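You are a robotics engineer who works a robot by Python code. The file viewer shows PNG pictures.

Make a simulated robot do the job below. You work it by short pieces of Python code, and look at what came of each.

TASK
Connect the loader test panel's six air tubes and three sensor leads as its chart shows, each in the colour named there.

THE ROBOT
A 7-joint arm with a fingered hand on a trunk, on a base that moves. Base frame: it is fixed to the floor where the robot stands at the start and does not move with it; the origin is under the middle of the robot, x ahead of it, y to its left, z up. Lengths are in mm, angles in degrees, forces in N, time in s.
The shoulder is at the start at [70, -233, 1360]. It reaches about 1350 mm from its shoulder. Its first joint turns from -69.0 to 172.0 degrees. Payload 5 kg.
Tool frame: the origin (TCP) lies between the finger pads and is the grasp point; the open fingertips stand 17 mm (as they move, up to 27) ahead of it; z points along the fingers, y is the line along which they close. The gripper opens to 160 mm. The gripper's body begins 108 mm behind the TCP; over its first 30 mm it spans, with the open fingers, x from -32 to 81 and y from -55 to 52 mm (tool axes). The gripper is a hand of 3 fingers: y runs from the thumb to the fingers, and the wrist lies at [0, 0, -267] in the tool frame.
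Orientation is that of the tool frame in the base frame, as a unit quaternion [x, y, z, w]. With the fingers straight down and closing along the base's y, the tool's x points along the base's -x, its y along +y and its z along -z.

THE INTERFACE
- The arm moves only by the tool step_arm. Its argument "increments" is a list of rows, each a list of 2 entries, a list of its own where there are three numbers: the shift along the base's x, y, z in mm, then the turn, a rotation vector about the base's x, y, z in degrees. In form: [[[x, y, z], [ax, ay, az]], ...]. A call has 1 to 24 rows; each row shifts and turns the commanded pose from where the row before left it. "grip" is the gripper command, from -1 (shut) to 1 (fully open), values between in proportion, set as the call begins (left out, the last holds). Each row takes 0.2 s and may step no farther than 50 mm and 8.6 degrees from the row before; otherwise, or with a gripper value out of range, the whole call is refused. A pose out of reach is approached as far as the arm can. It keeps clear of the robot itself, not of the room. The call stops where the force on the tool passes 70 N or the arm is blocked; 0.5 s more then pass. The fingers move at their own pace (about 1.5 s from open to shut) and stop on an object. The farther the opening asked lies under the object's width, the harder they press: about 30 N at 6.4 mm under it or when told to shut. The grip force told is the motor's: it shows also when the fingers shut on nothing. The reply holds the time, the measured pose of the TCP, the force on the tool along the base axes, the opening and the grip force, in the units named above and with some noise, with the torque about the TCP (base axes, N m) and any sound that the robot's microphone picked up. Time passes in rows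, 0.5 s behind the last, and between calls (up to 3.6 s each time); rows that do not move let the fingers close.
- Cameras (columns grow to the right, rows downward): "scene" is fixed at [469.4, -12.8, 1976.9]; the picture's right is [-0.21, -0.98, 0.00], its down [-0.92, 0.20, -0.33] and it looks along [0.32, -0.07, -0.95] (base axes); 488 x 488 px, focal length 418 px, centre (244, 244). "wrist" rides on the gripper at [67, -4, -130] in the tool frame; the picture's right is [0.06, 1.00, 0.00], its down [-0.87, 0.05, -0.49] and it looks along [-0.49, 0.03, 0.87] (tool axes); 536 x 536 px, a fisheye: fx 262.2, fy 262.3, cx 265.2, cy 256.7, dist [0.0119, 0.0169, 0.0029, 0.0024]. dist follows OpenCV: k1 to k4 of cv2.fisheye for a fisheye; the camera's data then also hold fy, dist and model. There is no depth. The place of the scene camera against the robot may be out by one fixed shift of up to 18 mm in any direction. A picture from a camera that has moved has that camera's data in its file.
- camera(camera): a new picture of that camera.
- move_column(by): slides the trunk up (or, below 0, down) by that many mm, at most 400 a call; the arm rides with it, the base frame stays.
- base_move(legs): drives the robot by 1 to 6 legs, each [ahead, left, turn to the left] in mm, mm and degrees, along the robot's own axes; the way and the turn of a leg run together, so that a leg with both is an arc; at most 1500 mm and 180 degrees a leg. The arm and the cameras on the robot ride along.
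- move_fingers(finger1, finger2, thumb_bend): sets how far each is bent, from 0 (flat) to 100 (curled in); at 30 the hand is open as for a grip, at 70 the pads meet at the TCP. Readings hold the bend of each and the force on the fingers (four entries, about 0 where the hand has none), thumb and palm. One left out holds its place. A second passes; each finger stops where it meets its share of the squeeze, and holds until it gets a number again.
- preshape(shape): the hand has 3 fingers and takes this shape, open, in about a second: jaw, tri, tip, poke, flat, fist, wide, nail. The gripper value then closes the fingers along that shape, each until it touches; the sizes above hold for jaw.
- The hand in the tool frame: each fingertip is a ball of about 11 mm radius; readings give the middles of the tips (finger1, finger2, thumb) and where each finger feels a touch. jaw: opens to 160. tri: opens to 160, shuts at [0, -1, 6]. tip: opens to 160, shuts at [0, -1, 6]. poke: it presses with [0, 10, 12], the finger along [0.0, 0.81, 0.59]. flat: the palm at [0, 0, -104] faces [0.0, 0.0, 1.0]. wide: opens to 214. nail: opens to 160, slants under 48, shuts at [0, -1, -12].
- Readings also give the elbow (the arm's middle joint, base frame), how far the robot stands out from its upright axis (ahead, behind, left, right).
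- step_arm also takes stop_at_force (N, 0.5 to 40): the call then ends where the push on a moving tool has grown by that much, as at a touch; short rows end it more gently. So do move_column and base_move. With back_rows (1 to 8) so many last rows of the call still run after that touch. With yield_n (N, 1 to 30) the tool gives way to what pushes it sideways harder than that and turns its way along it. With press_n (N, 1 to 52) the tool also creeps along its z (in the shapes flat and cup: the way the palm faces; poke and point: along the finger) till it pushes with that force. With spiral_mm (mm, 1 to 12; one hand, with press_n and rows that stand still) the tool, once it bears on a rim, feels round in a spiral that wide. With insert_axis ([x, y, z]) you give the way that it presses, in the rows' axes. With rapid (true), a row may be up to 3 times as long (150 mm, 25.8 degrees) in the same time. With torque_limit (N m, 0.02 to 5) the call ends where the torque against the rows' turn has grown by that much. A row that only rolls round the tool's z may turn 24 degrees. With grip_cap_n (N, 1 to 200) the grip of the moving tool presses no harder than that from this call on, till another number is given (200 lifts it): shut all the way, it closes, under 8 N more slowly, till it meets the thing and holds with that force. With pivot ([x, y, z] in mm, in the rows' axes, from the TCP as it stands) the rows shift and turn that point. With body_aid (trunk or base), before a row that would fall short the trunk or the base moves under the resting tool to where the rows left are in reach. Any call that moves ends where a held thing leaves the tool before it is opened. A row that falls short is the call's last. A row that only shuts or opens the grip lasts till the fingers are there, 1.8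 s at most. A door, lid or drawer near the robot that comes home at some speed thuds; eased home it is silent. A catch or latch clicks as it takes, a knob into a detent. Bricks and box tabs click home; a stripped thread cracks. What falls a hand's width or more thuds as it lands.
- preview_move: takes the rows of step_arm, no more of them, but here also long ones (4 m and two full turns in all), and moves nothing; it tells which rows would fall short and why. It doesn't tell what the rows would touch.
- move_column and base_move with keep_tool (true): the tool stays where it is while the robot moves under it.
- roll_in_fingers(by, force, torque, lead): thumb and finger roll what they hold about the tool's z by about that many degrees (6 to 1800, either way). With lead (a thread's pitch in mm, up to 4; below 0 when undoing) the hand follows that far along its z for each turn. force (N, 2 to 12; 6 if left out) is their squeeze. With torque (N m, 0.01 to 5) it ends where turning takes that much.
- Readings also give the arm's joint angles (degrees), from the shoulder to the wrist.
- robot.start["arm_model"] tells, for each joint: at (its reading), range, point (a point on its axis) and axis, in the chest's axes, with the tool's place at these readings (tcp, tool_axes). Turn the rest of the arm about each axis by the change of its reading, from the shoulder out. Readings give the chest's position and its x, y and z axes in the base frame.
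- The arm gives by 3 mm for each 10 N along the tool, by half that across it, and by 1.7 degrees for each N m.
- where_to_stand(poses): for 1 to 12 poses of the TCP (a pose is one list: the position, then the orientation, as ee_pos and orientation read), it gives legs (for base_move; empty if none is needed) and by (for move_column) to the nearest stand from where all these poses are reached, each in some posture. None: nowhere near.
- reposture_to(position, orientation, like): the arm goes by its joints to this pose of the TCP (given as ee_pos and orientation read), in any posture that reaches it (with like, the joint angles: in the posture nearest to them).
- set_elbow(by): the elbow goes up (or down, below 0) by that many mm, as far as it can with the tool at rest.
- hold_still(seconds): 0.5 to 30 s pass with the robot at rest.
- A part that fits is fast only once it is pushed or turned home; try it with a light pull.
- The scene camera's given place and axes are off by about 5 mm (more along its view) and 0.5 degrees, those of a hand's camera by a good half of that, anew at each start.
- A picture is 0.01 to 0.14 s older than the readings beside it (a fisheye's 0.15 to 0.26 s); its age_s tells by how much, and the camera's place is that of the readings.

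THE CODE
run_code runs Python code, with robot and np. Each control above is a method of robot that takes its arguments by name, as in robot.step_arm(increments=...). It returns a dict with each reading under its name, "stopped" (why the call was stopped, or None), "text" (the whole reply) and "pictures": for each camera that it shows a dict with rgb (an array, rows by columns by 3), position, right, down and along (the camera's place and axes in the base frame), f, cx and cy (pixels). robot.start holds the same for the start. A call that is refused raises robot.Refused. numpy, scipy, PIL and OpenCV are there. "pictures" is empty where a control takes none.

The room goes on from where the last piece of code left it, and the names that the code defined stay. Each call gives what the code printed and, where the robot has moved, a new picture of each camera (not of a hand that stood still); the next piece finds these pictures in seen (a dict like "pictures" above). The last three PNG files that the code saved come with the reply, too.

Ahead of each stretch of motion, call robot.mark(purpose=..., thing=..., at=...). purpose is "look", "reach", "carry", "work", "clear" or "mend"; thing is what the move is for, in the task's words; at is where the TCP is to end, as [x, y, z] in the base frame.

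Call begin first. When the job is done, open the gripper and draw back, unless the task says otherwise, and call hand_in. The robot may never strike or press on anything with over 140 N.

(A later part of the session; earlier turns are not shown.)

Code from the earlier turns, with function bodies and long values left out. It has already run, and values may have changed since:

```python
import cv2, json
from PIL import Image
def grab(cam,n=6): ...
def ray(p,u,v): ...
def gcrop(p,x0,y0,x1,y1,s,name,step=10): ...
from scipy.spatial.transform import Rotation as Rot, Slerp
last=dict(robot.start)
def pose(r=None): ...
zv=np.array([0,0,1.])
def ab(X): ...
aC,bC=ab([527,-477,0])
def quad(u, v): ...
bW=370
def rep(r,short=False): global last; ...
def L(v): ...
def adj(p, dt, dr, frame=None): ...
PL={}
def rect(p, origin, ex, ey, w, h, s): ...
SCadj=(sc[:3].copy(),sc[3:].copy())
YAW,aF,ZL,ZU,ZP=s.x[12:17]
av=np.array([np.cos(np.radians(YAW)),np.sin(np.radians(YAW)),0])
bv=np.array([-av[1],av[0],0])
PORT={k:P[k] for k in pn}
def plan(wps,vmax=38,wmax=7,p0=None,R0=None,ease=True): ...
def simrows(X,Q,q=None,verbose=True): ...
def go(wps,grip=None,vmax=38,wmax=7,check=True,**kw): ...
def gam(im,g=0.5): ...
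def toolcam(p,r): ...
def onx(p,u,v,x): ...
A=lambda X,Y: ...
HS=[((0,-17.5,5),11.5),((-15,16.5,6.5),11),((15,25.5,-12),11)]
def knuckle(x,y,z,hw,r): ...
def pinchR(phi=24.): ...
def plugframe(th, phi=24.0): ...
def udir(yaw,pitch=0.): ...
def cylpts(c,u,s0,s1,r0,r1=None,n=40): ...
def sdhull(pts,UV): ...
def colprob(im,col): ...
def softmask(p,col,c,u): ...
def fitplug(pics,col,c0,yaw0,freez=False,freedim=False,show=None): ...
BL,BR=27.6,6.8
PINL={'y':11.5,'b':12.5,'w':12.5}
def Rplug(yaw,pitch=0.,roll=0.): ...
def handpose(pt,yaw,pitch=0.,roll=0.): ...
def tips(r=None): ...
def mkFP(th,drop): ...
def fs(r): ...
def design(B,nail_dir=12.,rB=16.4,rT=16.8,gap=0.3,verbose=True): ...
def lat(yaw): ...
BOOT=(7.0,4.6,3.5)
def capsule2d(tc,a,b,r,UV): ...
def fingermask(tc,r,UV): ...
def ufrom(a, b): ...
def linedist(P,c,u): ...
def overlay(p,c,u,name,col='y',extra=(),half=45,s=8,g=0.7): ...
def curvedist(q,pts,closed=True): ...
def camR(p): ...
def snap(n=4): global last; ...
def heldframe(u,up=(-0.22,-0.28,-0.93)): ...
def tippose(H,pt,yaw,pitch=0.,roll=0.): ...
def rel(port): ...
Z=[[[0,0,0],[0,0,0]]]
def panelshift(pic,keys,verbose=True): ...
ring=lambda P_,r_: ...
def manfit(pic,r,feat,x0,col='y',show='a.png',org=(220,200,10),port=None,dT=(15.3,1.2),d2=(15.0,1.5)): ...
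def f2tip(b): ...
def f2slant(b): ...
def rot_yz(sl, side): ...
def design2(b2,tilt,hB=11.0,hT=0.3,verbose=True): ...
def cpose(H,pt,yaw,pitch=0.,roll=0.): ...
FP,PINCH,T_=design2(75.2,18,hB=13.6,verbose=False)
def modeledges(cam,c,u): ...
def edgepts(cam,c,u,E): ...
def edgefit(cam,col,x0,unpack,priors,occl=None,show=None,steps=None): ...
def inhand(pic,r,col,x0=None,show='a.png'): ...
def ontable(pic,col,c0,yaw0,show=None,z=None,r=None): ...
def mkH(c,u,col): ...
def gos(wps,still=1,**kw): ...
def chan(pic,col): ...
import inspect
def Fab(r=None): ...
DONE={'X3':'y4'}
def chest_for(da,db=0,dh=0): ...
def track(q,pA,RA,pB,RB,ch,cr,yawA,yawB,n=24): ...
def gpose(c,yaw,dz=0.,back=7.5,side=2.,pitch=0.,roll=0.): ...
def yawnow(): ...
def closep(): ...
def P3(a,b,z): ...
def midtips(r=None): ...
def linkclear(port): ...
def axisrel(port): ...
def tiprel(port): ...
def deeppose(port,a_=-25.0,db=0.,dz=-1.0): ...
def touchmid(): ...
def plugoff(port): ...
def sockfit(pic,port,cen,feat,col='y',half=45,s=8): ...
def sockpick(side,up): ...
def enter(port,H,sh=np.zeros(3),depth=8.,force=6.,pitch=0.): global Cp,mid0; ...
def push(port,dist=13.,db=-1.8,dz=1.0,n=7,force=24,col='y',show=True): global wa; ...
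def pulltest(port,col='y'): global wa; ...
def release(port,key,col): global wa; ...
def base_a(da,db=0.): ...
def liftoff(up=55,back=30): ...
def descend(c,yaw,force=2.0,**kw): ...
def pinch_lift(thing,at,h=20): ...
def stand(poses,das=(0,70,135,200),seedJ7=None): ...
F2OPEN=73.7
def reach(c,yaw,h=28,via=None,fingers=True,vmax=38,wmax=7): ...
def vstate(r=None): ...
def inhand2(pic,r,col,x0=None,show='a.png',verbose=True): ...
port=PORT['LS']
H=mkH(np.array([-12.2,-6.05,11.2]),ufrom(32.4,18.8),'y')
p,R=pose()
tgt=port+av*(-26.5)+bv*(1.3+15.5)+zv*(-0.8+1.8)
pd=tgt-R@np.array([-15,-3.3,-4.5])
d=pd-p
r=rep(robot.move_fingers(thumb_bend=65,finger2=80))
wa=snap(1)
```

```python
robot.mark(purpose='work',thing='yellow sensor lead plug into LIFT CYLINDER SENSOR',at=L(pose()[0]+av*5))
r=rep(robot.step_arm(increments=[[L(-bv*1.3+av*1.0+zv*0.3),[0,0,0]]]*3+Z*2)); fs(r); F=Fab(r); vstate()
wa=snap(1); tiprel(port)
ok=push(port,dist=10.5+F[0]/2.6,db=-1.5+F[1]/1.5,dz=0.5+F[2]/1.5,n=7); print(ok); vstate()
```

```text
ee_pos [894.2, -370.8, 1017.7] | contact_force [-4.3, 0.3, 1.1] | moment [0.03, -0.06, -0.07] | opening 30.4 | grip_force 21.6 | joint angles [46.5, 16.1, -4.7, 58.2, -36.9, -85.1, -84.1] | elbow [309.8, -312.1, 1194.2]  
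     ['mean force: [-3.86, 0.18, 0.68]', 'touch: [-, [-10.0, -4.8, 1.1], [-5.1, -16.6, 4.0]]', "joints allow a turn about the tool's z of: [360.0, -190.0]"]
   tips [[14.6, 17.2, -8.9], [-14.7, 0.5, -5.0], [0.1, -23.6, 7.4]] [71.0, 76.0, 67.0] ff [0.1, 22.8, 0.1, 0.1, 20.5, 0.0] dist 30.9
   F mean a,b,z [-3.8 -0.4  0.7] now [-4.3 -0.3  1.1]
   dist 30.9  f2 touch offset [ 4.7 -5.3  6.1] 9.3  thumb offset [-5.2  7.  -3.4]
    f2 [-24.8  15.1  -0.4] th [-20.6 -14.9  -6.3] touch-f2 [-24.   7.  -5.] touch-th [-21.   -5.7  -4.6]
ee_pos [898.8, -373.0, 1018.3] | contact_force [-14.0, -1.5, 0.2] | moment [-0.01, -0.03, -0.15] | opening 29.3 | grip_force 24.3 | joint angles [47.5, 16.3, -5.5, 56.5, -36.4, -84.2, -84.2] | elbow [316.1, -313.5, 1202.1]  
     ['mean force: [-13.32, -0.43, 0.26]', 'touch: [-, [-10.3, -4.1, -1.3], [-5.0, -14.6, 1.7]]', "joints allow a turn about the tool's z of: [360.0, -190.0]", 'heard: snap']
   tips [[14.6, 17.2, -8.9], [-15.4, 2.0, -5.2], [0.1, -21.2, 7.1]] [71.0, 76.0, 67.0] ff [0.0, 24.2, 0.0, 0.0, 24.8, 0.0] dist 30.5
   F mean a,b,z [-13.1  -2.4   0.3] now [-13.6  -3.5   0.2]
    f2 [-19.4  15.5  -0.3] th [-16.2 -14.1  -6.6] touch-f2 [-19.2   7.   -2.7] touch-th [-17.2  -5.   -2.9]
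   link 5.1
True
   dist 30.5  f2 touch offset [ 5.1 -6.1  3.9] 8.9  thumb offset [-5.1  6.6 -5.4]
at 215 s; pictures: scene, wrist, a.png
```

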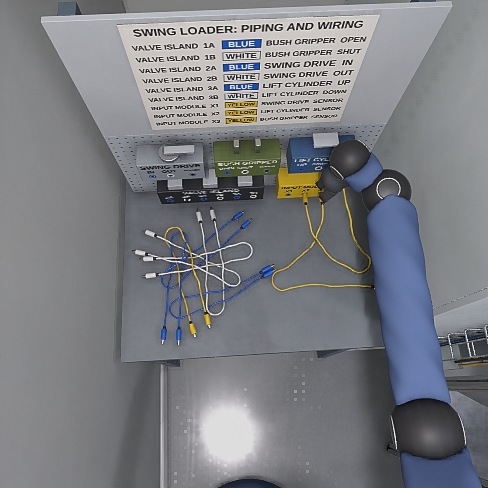

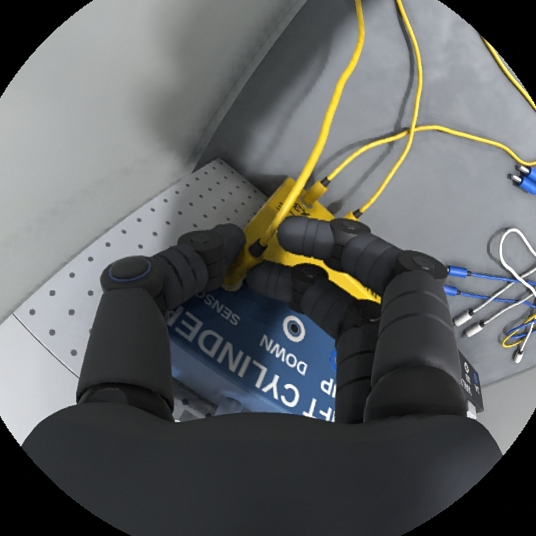

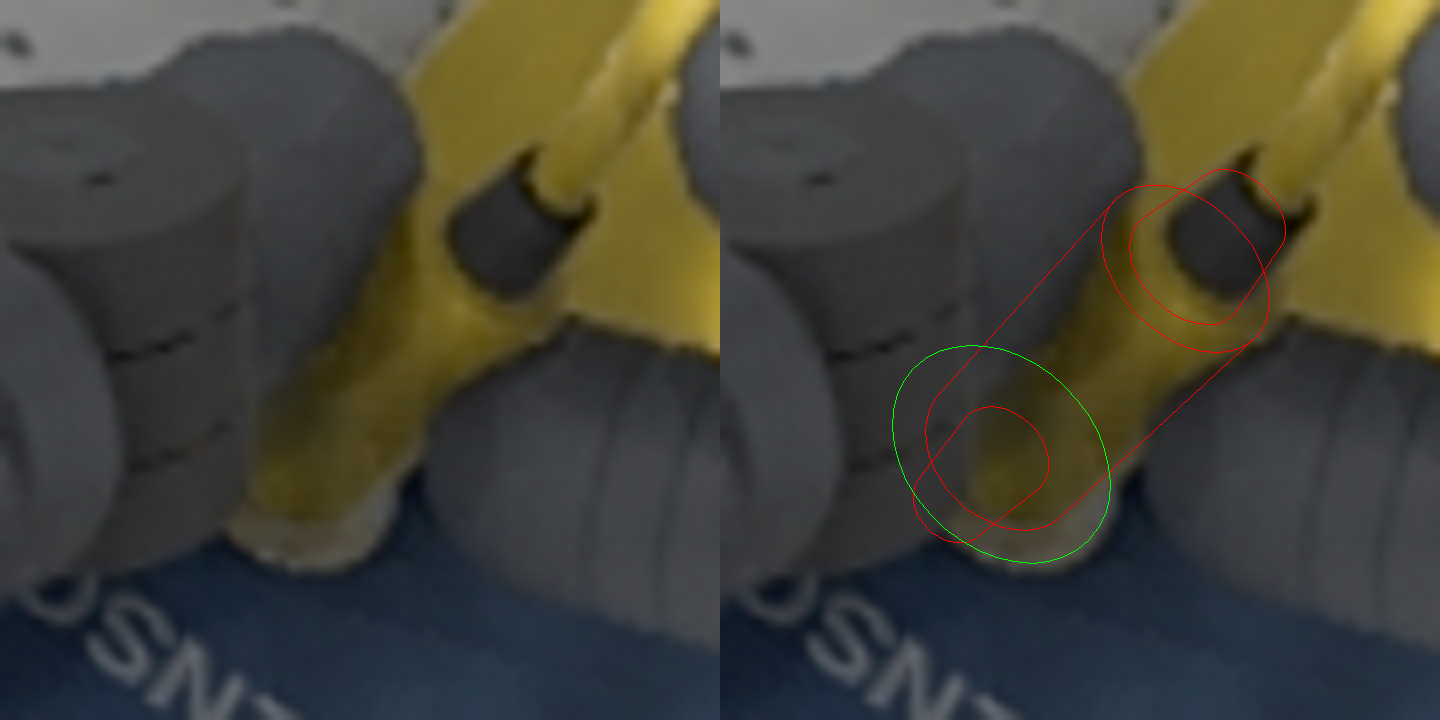

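```python
def release(port,key,col):
    robot.mark(purpose='clear',thing='plug in '+key,at=L(pose()[0]-av*30+zv*50))
    yT=last['fingertips'][2][1]; tb=float(np.clip(64+(yT-9+23.7)/2.3,60.5,65.5)); y2_=last['fingertips'][1][1]; fb=float(np.clip(70-(y2_+9-11)/2.1,65,70))
    r=rep(robot.move_fingers(thumb_bend=tb,finger2=fb)); fs(r); Fab(r)
    global wa
    wa=snap(2); overlay(wa,port-av*(BL/2),av,'b.png',col,extra=[ring(port,9.6)]); DONE[key]=col
f=pulltest(port)
if f>3: release(port,'LS','y')
sc=adj(grab('scene',6),*SCadj); gcrop(sc,125,195,285,365,6,'c.png')
```

```text
ee_pos [898.0, -372.1, 1018.3] | contact_force [6.2, -2.5, 0.5] | moment [0.0, 0.02, -0.07] | opening 29.8 | grip_force 23.9 | joint angles [46.9, 16.2, -4.9, 57.8, -36.9, -84.9, -84.0] | elbow [315.1, -311.2, 1196.1]  
     ['mean force: [5.29, -3.45, 0.35]', 'touch: [-, [-10.2, -5.5, 0.0], [-5.3, -16.2, 4.6]]', "joints allow a turn about the tool's z of: [360.0, -190.0]"]
   F mean a,b,z [ 5.7 -2.6  0.4] now [ 6.5 -1.6  0.5]
    f2 [-19.8  16.2   0.7] th [-17.2 -13.1  -6.5] touch-f2 [-19.4   7.   -3.2] touch-th [-16.4  -5.2  -4.7]
ee_pos [896.2, -370.9, 1018.2] | contact_force [0.0, -0.3, 0.1] | moment [0.04, -0.02, 0.01] | opening 37.6 | grip_force 0.1 | joint angles [46.7, 16.1, -4.8, 58.0, -37.1, -84.9, -84.0] | elbow [313.3, -312.8, 1195.1]  
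     ['mean force: [1.66, -0.81, 0.12]']
   tips [[14.6, 17.2, -8.9], [-14.8, 11.5, 5.7], [-0.4, -31.3, 5.1]] [71.0, 70.0, 61.0] ff [0.0, 0.1, 0.0, 0.1, 0.0, 0.1] dist 45.2
   F mean a,b,z [ 1.8 -0.6  0.1] now [ 0.  -0.3  0.1]
at 217 s; pictures: scene, wrist, a.png, b.png, c.png
```

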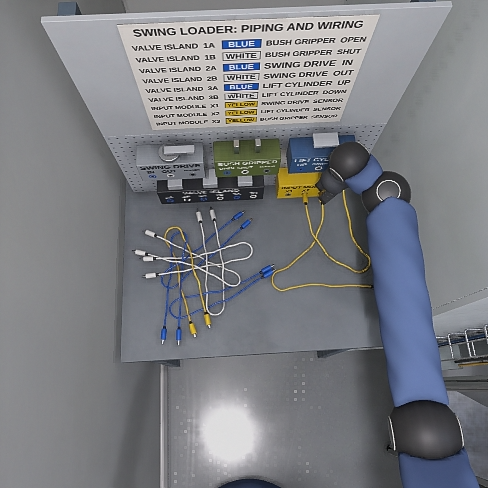

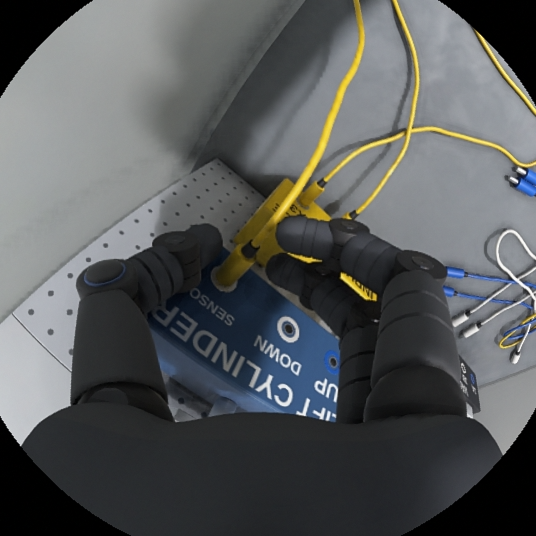

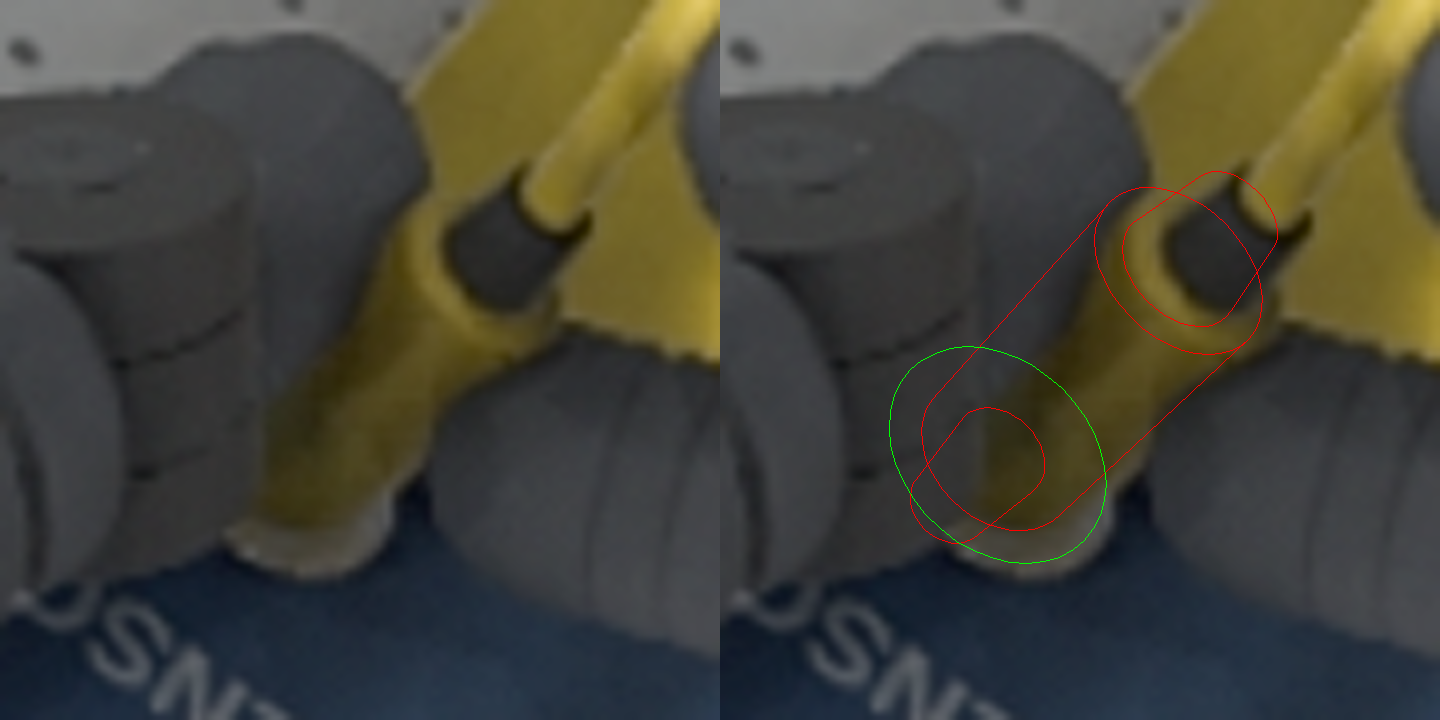

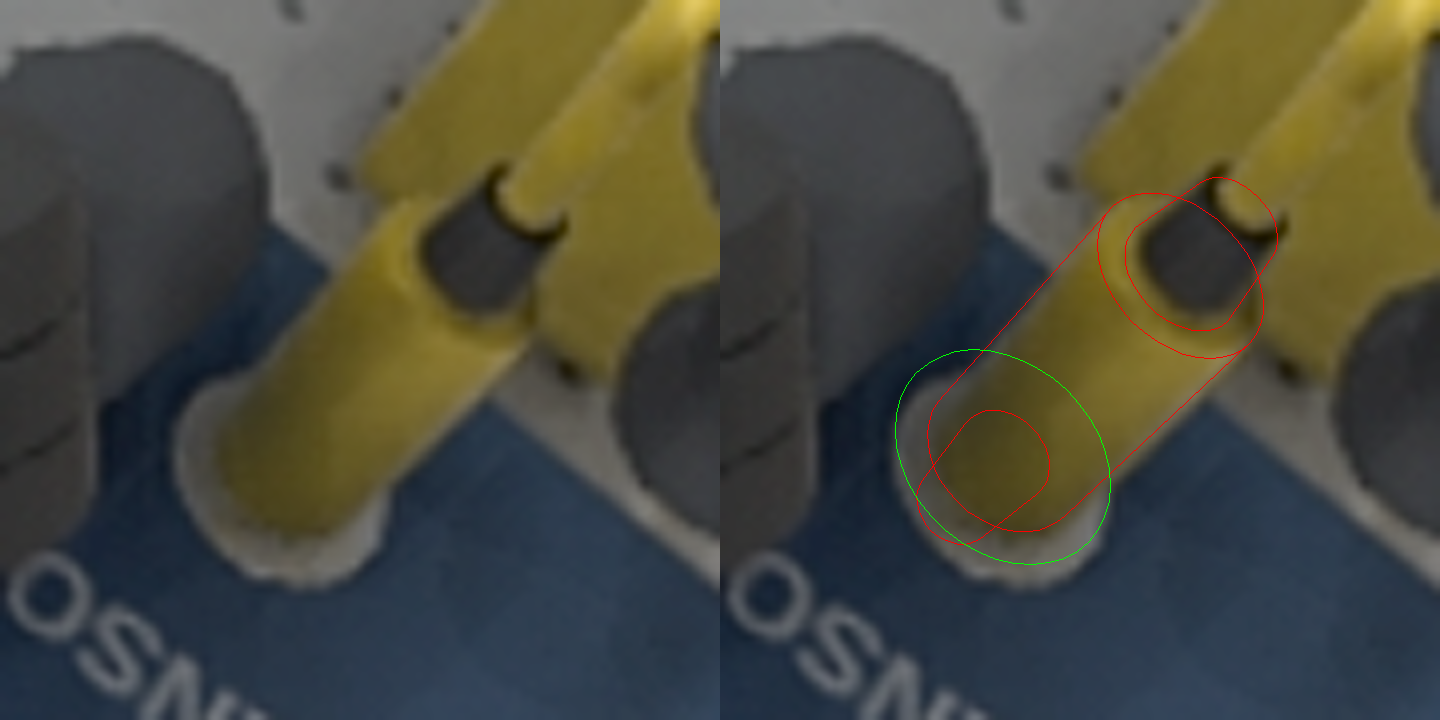

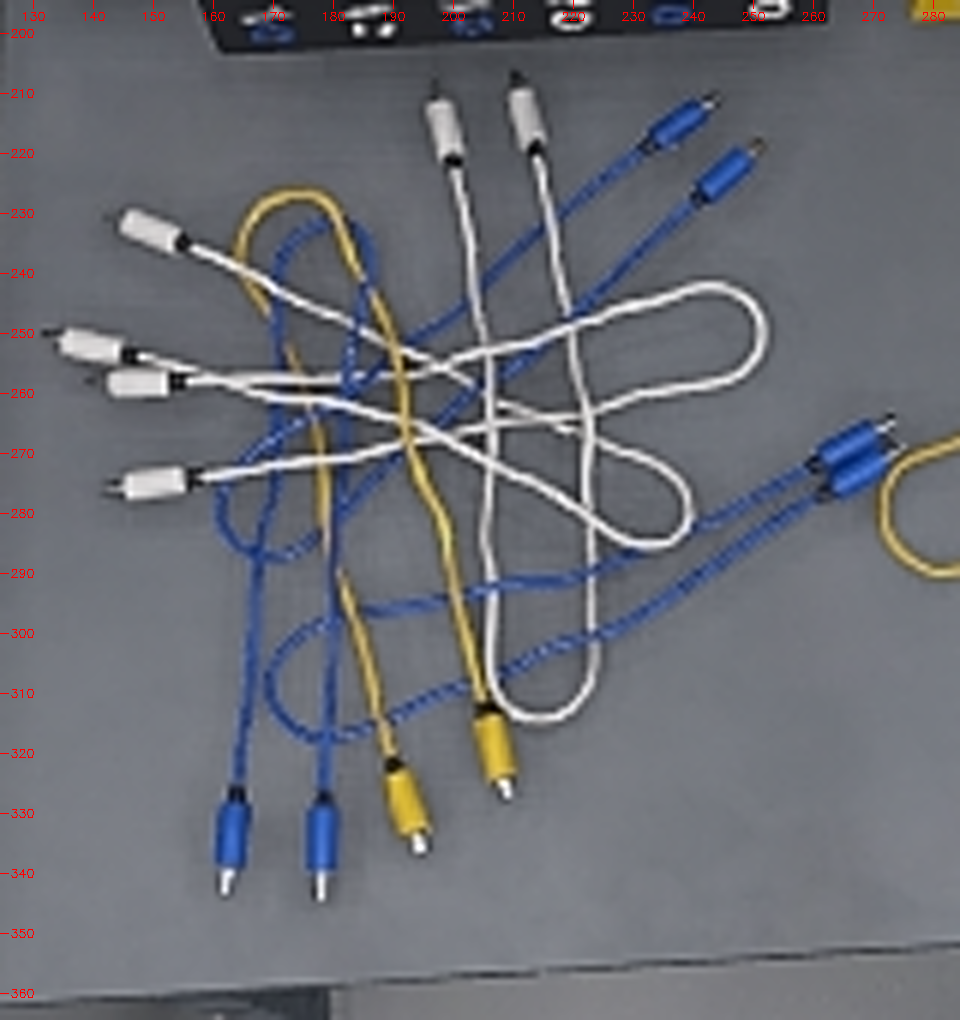

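```python
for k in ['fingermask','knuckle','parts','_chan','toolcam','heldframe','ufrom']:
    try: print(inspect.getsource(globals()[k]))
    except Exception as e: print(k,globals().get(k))
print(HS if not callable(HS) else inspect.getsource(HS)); print(PL); print(BOOT,PINL)
tc=toolcam(wa,last)
for nm_,(u_,v_),x_ in [('f1 DIP',(347,229),28),('f1 PIP',(422,262),31),('f2 DIP',(335,272),-2),('th DIP',(180,240),13),('th PIP',(102,273),16)]:
    o,d=ray(tc,u_,v_); print(nm_,o+d*(x_-o[0])/d[0])
Image.fromarray(cv2.resize(gam(wa['rgb'],0.55),None,fx=2,fy=2,interpolation=cv2.INTER_CUBIC)).save('w.png')
```

```text
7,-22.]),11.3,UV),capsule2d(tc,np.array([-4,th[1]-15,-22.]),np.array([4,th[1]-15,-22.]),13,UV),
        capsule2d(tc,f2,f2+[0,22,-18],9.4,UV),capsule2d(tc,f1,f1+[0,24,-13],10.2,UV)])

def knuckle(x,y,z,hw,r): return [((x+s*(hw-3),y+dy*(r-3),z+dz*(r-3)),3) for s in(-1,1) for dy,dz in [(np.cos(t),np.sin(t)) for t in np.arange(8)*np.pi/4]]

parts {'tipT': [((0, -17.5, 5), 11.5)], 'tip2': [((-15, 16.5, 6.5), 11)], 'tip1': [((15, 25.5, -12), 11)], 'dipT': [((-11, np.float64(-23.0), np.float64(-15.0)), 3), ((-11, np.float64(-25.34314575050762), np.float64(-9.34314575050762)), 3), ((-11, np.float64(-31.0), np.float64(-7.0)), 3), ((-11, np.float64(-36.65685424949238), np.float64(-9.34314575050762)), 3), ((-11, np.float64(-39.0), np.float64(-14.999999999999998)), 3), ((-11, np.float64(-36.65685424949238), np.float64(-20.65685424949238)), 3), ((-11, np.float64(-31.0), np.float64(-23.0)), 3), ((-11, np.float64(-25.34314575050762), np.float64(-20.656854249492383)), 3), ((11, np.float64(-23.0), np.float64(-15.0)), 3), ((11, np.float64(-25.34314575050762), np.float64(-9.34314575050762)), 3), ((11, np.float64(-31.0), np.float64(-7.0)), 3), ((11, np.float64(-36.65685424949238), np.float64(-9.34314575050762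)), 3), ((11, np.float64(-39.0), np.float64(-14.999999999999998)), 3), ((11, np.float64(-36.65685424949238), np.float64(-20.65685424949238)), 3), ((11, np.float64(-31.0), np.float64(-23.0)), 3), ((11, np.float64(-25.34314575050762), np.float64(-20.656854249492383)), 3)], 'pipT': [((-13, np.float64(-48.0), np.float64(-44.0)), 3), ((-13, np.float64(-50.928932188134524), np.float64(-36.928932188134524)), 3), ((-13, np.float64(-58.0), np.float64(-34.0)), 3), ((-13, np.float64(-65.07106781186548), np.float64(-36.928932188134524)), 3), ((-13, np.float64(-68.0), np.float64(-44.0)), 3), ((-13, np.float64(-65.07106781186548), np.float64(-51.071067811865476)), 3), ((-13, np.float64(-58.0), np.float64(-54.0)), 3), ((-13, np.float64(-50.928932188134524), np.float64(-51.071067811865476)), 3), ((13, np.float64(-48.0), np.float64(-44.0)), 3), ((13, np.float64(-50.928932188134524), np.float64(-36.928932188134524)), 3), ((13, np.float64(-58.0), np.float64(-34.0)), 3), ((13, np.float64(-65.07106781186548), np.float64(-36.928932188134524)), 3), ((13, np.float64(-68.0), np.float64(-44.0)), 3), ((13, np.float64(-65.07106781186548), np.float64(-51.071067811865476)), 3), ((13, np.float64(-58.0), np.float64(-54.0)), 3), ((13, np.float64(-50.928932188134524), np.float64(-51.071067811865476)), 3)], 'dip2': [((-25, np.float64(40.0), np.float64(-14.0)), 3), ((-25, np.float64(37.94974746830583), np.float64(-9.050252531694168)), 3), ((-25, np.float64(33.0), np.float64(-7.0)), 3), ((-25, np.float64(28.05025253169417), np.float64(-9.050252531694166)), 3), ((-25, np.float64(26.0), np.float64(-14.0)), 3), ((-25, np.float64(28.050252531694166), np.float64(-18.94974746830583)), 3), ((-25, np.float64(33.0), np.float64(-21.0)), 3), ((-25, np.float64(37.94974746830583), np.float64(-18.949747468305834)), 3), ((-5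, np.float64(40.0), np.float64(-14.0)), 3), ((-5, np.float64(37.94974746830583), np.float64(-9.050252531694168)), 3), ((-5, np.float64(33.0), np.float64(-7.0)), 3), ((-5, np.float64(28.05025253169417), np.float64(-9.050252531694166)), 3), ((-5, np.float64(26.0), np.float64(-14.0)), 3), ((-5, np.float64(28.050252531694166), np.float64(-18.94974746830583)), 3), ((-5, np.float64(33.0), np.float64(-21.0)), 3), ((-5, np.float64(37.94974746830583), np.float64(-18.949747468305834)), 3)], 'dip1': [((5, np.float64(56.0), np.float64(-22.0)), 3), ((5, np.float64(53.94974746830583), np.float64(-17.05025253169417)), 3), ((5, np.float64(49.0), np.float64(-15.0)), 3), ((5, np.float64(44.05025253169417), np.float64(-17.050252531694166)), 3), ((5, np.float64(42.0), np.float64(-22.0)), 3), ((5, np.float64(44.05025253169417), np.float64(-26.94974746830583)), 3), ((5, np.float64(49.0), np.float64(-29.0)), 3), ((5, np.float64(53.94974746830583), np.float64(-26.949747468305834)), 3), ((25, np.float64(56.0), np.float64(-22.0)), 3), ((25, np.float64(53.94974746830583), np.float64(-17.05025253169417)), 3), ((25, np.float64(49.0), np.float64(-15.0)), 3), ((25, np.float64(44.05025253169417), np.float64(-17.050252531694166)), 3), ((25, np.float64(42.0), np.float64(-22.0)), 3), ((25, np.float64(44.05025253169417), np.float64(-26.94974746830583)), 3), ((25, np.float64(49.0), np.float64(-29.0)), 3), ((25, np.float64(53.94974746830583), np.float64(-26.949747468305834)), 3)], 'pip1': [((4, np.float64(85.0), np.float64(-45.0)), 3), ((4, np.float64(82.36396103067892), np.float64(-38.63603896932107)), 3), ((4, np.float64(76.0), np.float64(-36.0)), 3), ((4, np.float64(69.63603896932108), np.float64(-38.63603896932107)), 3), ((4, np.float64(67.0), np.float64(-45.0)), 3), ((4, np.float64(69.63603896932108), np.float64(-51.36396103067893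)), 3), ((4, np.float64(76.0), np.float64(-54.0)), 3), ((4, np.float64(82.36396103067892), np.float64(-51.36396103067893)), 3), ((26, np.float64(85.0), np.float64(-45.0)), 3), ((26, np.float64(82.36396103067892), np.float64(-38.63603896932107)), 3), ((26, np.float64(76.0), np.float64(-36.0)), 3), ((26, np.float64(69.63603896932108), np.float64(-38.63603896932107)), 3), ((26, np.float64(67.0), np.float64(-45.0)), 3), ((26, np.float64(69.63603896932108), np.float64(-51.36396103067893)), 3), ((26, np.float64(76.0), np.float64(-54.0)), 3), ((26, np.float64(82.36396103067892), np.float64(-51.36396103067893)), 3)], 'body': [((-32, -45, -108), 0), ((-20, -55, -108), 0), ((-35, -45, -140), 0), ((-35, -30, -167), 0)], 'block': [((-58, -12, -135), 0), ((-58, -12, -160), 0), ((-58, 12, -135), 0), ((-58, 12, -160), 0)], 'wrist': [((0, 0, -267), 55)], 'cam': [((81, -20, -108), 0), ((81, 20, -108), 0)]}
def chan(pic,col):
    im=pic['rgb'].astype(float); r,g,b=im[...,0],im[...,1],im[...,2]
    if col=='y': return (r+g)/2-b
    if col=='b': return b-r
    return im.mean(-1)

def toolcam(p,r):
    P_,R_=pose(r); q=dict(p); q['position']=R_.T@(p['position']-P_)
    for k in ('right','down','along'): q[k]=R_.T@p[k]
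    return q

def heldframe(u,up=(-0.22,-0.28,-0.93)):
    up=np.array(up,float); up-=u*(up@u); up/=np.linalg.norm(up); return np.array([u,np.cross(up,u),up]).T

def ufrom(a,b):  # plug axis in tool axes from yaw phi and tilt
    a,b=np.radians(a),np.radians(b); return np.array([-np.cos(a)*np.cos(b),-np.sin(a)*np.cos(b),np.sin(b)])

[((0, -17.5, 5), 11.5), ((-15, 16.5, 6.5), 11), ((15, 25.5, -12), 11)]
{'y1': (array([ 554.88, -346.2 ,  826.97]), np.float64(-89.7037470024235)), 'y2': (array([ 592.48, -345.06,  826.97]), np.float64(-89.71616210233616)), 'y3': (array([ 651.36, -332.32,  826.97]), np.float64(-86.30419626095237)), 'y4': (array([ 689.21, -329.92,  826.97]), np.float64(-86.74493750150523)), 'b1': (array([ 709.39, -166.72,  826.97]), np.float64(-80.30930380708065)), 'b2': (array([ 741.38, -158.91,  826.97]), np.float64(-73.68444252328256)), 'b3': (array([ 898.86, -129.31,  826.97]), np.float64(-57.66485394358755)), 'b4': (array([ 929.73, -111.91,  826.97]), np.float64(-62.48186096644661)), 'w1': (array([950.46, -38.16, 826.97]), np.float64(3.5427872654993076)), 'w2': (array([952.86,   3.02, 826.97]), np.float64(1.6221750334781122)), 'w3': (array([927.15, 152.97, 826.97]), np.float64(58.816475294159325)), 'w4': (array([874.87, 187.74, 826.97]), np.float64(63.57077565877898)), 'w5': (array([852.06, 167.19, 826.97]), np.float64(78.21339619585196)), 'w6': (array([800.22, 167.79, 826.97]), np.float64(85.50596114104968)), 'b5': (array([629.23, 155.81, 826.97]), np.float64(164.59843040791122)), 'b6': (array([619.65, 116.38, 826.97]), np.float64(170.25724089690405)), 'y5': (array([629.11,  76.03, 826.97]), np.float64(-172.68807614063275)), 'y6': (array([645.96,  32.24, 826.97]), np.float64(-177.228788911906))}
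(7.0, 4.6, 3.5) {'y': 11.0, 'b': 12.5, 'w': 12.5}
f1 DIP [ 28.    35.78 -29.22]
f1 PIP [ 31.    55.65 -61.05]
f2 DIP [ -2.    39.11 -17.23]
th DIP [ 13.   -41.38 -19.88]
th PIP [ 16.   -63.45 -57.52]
at 217 s; pictures: w.png
```

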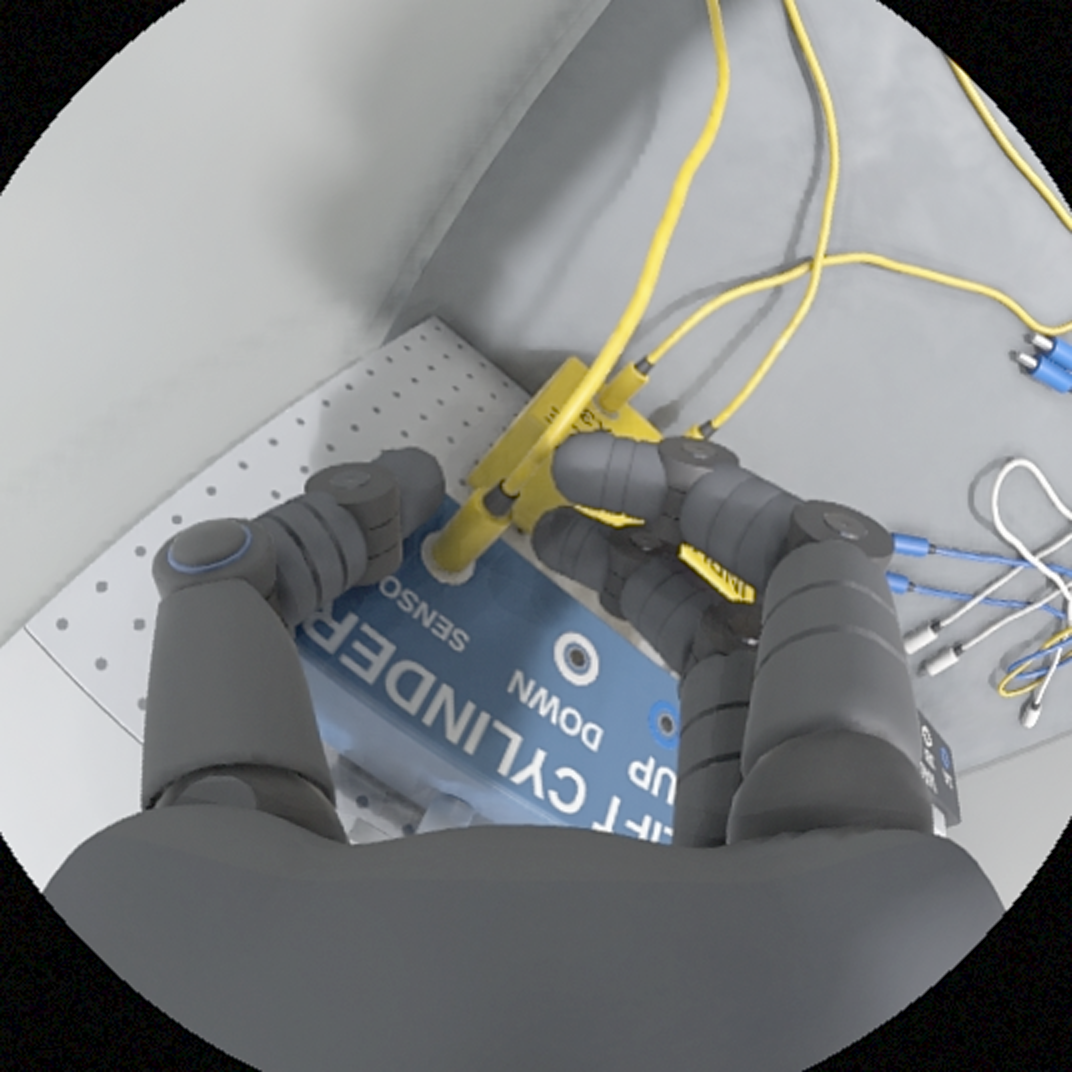

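```python
def chain(pts,n=4):
    out=[]
    for (a_,ra),(b_,rb) in zip(pts[:-1],pts[1:]):
        for t in np.linspace(0,1,n+1)[:-1]: out.append((np.array(a_)*(1-t)+np.array(b_)*t,ra*(1-t)+rb*t))
    return out+[(np.array(pts[-1][0],float),pts[-1][1])]
def handballs(yT=-36.,f2=(4.,1.5)):
    dy=yT+36
    Bs={'f1':chain([((15,15.5,-10),10),((15,42,-20),12.5),((15,69,-45),15),((15,45,-104),15)]),
        'f2':chain([((-15,f2[0],f2[1]),10),((-15,f2[0]+21,f2[1]-19),12.5),((-15,f2[0]+48,-46),15),((-15,45,-104),15)])+[(np.array([-9,f2[0]-5.4,f2[1]+11.3]),0.5),(np.array([-21,f2[0]-5.4,f2[1]+11.3]),0.5)],
        'th':chain([((0,yT,5),11),((0,yT-11,-17),13.5),((0,-69+dy*0.55,-46),15),((0,-42,-104),16)])+[(np.array([-7,yT-5,17.]),0.5),(np.array([7,yT-5,17.]),0.5)],
        'body':[(np.array(q_,float),r_) for q_,r_ in [((-12,-33,-125),22),((-12,30,-125),22),((-12,-25,-160),23),((-12,25,-160),23),((-48,0,-147),15),((60,0,-125),24),((0,0,-215),42),((0,0,-267),55)]]}
    return Bs
BOXES={'valve':(-50,250,848,960),'input':(-250,-92,848,932),'upper':(-275,275,998,1110)}
def handclear(p,R,yT=-36.,f2=(4.,1.5),verbose=True):
    out={}
    for k,bs in handballs(yT,f2).items():
        C_=np.array([p+R@q_ for q_,_ in bs]); rr=np.array([r_ for _,r_ in bs]); a_,b_=ab(C_); z_=C_[:,2]; d=[]
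        for b0,b1,z0,z1 in BOXES.values():
            d.append(np.sqrt(np.maximum(aF-a_,0)**2+np.maximum(np.maximum(b0-b_,b_-b1),0)**2+np.maximum(np.maximum(z0-z_,z_-z1),0)**2))
        d+=[bW-b_,quad(a_-aC,-385-b_),1012-a_]
        out[k]=round(float((np.min(d,0)-rr).min()),1)
    if verbose: print('   hand clear',out)
    return min(out.values())
for k in ['b3','b4','w1','w2','w3','w4','w5','w6']:
    c_,yw_=PL[k]; print(k,np.round(ab(c_)),round(yw_-YAW),end=''); handclear(*gpose(c_,yw_+2,side=0.5))
for dy_ in (5,10,15): print('b4',dy_,end=''); handclear(*gpose(PL['b4'][0],PL['b4'][1]+2+dy_,side=0.5))
print('at LS now',end=''); handclear(*pose(),yT=-31.3,f2=(11.5,5.7))
im=rect(sc,P3(1000,370,824),-bv,-av,760,470,1.9)
for a_ in range(550,1000,50): cv2.putText(im,str(a_),(2,int((1000-a_)*1.9)+4),0,0.45,(255,0,0),1)
for b_ in range(-350,351,50): cv2.putText(im,str(b_),(int((370-b_)*1.9)-12,885),0,0.45,(255,0,0),1)
Image.fromarray(im).save('a.png')
```

```text
b3 [908.   4.] -49   hand clear {'f1': 55.0, 'f2': 31.9, 'th': 75.1, 'body': 25.3}
b4 [936.  26.] -54   hand clear {'f1': 18.6, 'f2': -2.6, 'th': 48.0, 'body': -2.4}
w1 [946. 102.] 12   hand clear {'f1': 65.0, 'f2': 35.1, 'th': 7.2, 'body': 42.5}
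w2 [942. 143.] 10   hand clear {'f1': 68.5, 'f2': 38.0, 'th': 12.2, 'body': 46.0}
w3 [895. 287.] 67   hand clear {'f1': 99.3, 'f2': 74.4, 'th': 31.8, 'body': 69.5}
w4 [838. 314.] 72   hand clear {'f1': 82.8, 'f2': 49.3, 'th': 53.8, 'body': 48.3}
w5 [818. 290.] 87   hand clear {'f1': 111.7, 'f2': 76.4, 'th': 69.3, 'body': 88.6}
w6 [767. 283.] 94   hand clear {'f1': 120.3, 'f2': 85.2, 'th': 71.1, 'body': 99.9}
b4 5   hand clear {'f1': 27.4, 'f2': 4.1, 'th': 47.1, 'body': 2.1}
b4 10   hand clear {'f1': 36.2, 'f2': 11.1, 'th': 45.7, 'body': 5.7}
b4 15   hand clear {'f1': 44.9, 'f2': 18.1, 'th': 44.2, 'body': 10.2}
at LS now   hand clear {'f1': 45.1, 'f2': 12.4, 'th': -1.0, 'body': 37.0}
at 217 s; pictures: a.png
```

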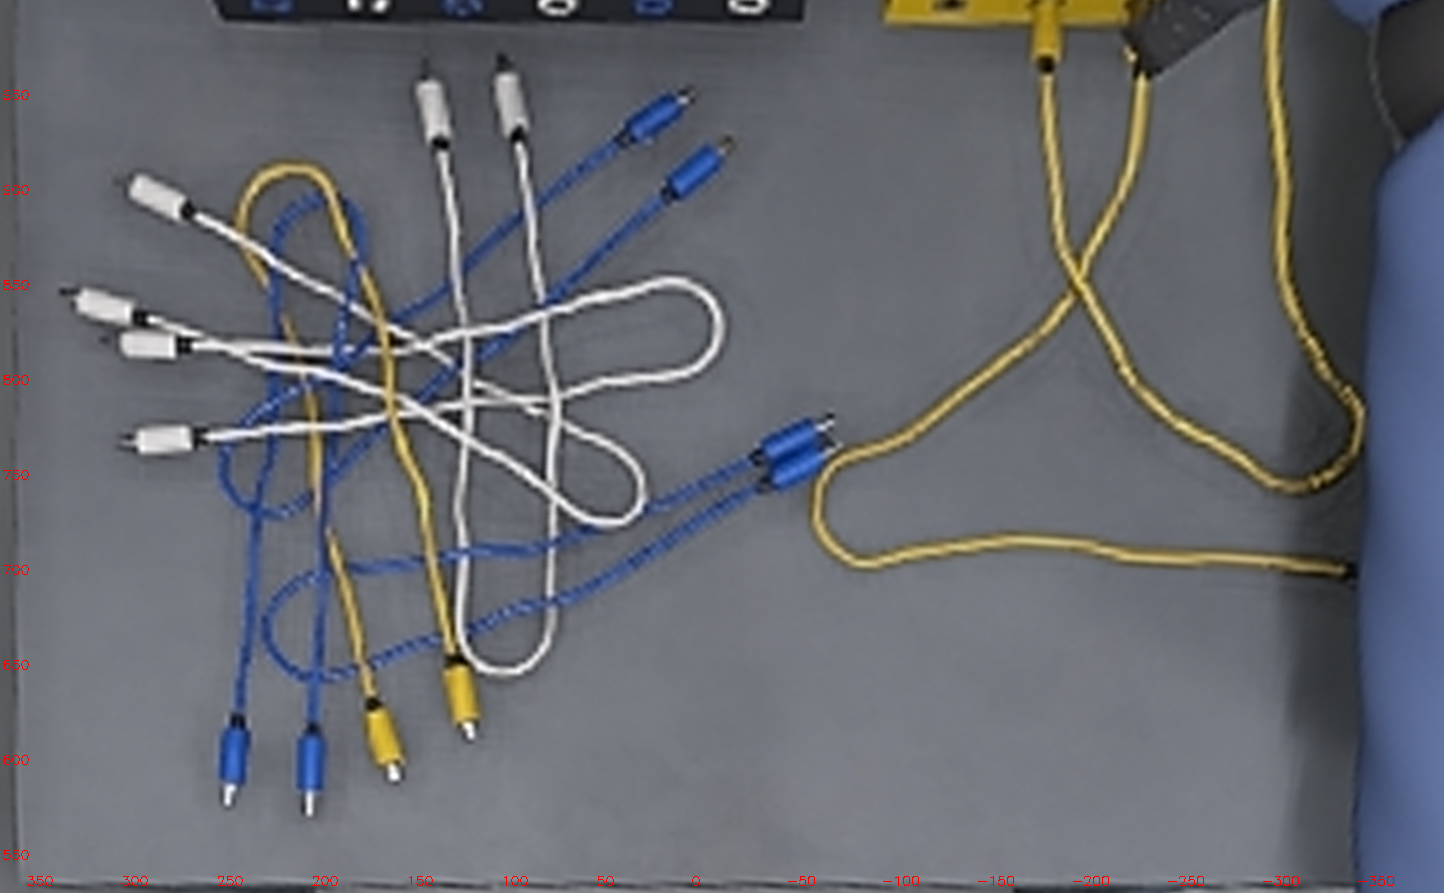

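```python
def segd(P_,A_,B_):
    d=B_-A_; t=np.clip((P_-A_)@d/(d@d),0,1); return np.linalg.norm(P_-A_-t[:,None]*d,axis=1)
def nbclear(p,R,c_,yw_,yT=-36.,f2=(4.,1.5),cordlen=70):
    u_=udir(yw_); c_=np.array(c_,float); o={}
    for k,bs in handballs(yT,f2).items():
        if k=='body': continue
        C_=np.array([p+R@q_ for q_,_ in bs]); rr=np.array([r_ for _,r_ in bs])
        o[k]=(round(float((segd(C_,c_-u_*9,c_+u_*9)-rr).min()-7.3),1),round(float((segd(C_,c_-u_*14,c_-u_*(14+cordlen)-zv*4)-rr).min()-2.5),1),round(float((C_[:,2]-rr).min()-820),1))
    return o
for pit,rol,f2_ in [(0,0,(4,1.5)),(-2,0,(4,1.5)),(-4,0,(4,1.5)),(-4,5,(6.5,3)),(-6,5,(6.5,3))]:
    print(pit,rol,f2_,'b3/b4',nbclear(*gpose(PL['b3'][0],PL['b3'][1]+2,side=0.5,pitch=pit,roll=rol),*PL['b4'],f2=f2_))
    print('          w1/w2',nbclear(*gpose(PL['w1'][0],PL['w1'][1]+2,side=0.5,pitch=pit,roll=rol),*PL['w2'],f2=f2_))
def gos(wps,still=1,hmin=4,**kw):
    vmax=kw.pop('vmax',38); wmax=kw.pop('wmax',7)
    rows,X,Q=plan(wps,vmax,wmax); q,mm,mc=simrows(X,Q); rows+=Z*still
    yT=last['fingertips'][2][1]; f2_=tuple(last['fingertips'][1][1:])
    hc=[handclear(x,q_.as_matrix(),yT,f2_,False) for x,q_ in zip(X,Q)]; print('   hand clear start %.0f min %.0f end %.0f'%(hc[0],min(hc[1:]),hc[-1]))
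    if mc<15 or min(hc[1:])<min(hmin,hc[0]-0.5): raise RuntimeError('clearance')
    pr=rows if len(rows)<=24 else [[L(np.sum([r_[0] for r_ in rows[i:i+2]],0)),L((Rot.from_rotvec(rows[min(i+1,len(rows)-1)][1] if i+1<len(rows) else [0,0,0],degrees=True)*Rot.from_rotvec(rows[i][1],degrees=True)).as_rotvec(degrees=True))] for i in range(0,len(rows),2)]
    if len(pr)<=24:
        t=robot.preview_move(increments=pr)['text']
        if not t.startswith('every row'): raise RuntimeError(t)
    for i in range(0,len(rows),24):
        r=rep(robot.step_arm(increments=rows[i:i+24],**kw))
        if r['stopped']: break
    return r
stand(dict(b3=gpose(*PL['b3'],0),put=gpose(P3(620,-50,827),-112),p3A=tippose(H,PORT['3A']+av*11,YAW)),das=(0,60))
```

```text
0 0 (4, 1.5) b3/b4 {'f1': (25.6, -6.8, -1.1), 'f2': (-3.6, -2.9, -1.0), 'th': (42.1, 48.9, 5.7)}
          w1/w2 {'f1': (30.6, -5.1, -1.1), 'f2': (1.6, -0.8, -1.0), 'th': (47.7, 53.2, 5.7)}
-2 0 (4, 1.5) b3/b4 {'f1': (25.6, -5.4, 0.6), 'f2': (-3.6, -2.5, -1.0), 'th': (42.0, 48.9, 5.5)}
          w1/w2 {'f1': (30.6, -3.8, 0.6), 'f2': (1.6, -0.3, -1.0), 'th': (47.6, 53.2, 5.5)}
-4 0 (4, 1.5) b3/b4 {'f1': (25.6, -3.8, 2.3), 'f2': (-3.6, -2.2, -0.9), 'th': (41.9, 48.9, 5.4)}
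          w1/w2 {'f1': (30.6, -2.5, 2.3), 'f2': (1.5, 0.1, -0.9), 'th': (47.6, 53.2, 5.4)}
-4 5 (6.5, 3) b3/b4 {'f1': (25.9, -0.5, 4.6), 'f2': (-3.6, -2.0, -2.3), 'th': (42.4, 49.3, 2.4)}
          w1/w2 {'f1': (30.9, 0.7, 4.6), 'f2': (1.3, 0.4, -2.3), 'th': (48.0, 53.6, 2.4)}
-6 5 (6.5, 3) b3/b4 {'f1': (25.9, 1.0, 5.8), 'f2': (-3.7, -1.8, -2.2), 'th': (42.3, 49.3, 2.2)}
          w1/w2 {'f1': (30.9, 2.2, 5.8), 'f2': (1.2, 0.7, -2.2), 'th': (48.0, 53.6, 2.2)}
0 [('b3', None), ('put', [28, 2, -14, 69, -1, -116, 3], -1, 164), ('p3A', [64, 4, -52, 20, -45, -51, -45], 18, 49)]
60 [('b3', [58, -10, -17, 11, 41, -72, -84], 9, 25), ('put', [22, 3, -14, 78, -1, -119, 4], -4, 164), ('p3A', [42, 3, -23, 53, 1, -79, -99], 26, 49)]
at 217 s; pictures: none, as the robot has not moved
```

```python
ps={}
for a_,b_,yw_ in [(620,-30,-60),(620,-30,-75),(640,-40,-70),(660,-45,-75)]: ps['%d,%d'%(a_,yw_)]=gpose(P3(a_,b_,827),yw_,15)
ps['b3']=gpose(*PL['b3'],0); ps['b4']=gpose(PL['b4'][0],PL['b4'][1]+10,0); ps['w1']=gpose(*PL['w1'],0); ps['sw']=gpose(P3(700,-250,827),-75,40)
stand(ps,das=(70,100,130))
```

```text
70 [('620,-60', [18, 11, -31, 92, -1, -113, -33], 2, 179), ('620,-75', [19, 9, -28, 88, -1, -117, -22], -2, 179), ('640,-70', [20, 9, -28, 87, -1, -115, -27], 0, 179), ('660,-75', [22, 8, -26, 84, -1, -115, -24], 0, 179), ('b3', [49, -1, -29, 35, 7, -88, -50], 22, 26), ('b4', [54, -4, -29, 24, 2, -81, -49], 19, 8), ('w1', [55, 7, -56, 41, -50, -56, -36], 30, 74), ('sw', [20, 17, -13, 86, -1, -112, -39], 3, 146)]
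100 [('620,-60', [16, 12, -32, 96, -1, -115, -32], 0, 179), ('620,-75', [17, 9, -28, 92, -1, -118, -21], -3, 179), ('640,-70', [18, 10, -28, 91, -1, -116, -25], -1, 179), ('660,-75', [20, 9, -26, 88, -1, -116, -23], -1, 179), ('b3', [44, 0, -31, 43, 21, -92, -61], 23, 26), ('b4', [47, -2, -30, 37, 9, -88, -55], 21, 8), ('w1', [54, 10, -59, 48, -55, -56, -27], 29, 74), ('sw', [17, 17, -12, 90, -1, -113, -38], 2, 142)]
130 [('620,-60', [14, 13, -33, 99, -1, -116, -30], -1, 179), ('620,-75', [15, 10, -29, 95, -1, -119, -19], -4, 179), ('640,-70', [15, 11, -29, 95, -1, -117, -24], -2, 179), ('660,-75', [17, 10, -27, 91, -1, -117, -22], -2, 179), ('b3', [41, 1, -35, 49, 35, -95, -72], 20, 26), ('b4', [43, -1, -33, 45, 22, -92, -65], 22, 8), ('w1', [34, 2, -29, 63, 4, -80, -101], 25, 74), ('sw', [14, 18, -12, 94, 0, -115, -38], 0, 138)]
at 217 s; pictures: none, as the robot has not moved
```

```python
cb3,yb3=PL['b3']
p,R=pose(); pg,Rg=gpose(cb3,yb3+2,30,side=0.5,pitch=-3); pg=pg-av*75
wps=[(p-av*8+zv*14,R),(p-av*30+zv*34+bv*12,R),(P3(865,-130,1035),Rplug(-22)@FP.T),(P3(835,-20,930),Rplug(-46)@FP.T),(pg,Rg)]
r=gos(wps,still=0,vmax=36)
robot.mark(purpose='reach',thing='blue tube plug lying under the valve island',at=L(gpose(cb3,yb3)[0]))
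wpile=snap(4)
r=base_a(75)
r=rep(robot.move_fingers(thumb_bend=58.5,finger2=F2OPEN)); fs(r)
wa=snap(4); cb3,yb3=ontable(wa,'b',cb3,yb3,'b.png',r=last); cb4,yb4=ontable(wa,'b',*PL['b4'],'c.png',r=last)
im=rect(wpile,P3(1000,370,824),-bv,-av,560,470,2.2); Image.fromarray(gam(im,0.7)).save('a.png')
```

```text
sim end q [ 47.   1. -24.  42.  -8. -93. -40.] min margin 14 min clear 51 rows 13
   hand clear start -1 min 7 end 92
ee_pos [817.1, -97.1, 861.2] | contact_force [-0.1, 0.9, -0.2] | moment [0.01, -0.03, 0.03] | opening 36.4 | grip_force 0.0 | joint angles [46.4, 1.0, -24.3, 44.4, -9.4, -94.6, -39.4] | elbow [324.8, -152.9, 1178.1]  
     ["joints allow a turn about the tool's z of: [280.0, -190.0]"]
ee_pos [892.0, -108.3, 858.6] | contact_force [-0.1, 0.2, 0.2] | moment [-0.01, 0.01, 0.0] | opening 36.4 | grip_force 0.1 | joint angles [46.5, 0.9, -24.3, 44.1, -9.4, -94.5, -39.4] | elbow [398.6, -165.3, 1178.4]  
   base [-104.8, 57.3, 0.2] took 1.6
ee_pos [891.4, -109.1, 860.7] | contact_force [0.9, 0.0, 0.0] | moment [-0.01, -0.02, 0.0] | opening 41.5 | grip_force 0.0 | joint angles [46.4, 1.0, -24.3, 44.4, -9.5, -94.6, -39.4] | elbow [398.7, -166.4, 1175.3]  
     ['mean force: [0.06, -0.08, 0.26]']
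   tips [[15.5, 15.3, -8.2], [-14.6, 3.3, 1.6], [-0.8, -35.9, 5.7]] [71.0, 73.0, 58.0] ff [0.0, 0.0, 0.1, 0.0, 0.1, 0.0] dist 41.8
ontable [ 898.73 -127.83  -57.27] {'boot': 15, 'front': 17, 'back': 0, 'sil': 25} rms 0.39
ontable [ 928.63 -110.15  -64.74] {'boot': 2, 'front': 0, 'back': 0, 'sil': 3} rms 0.11
at 223 s; pictures: scene, wrist, b.png, c.png, a.png
```

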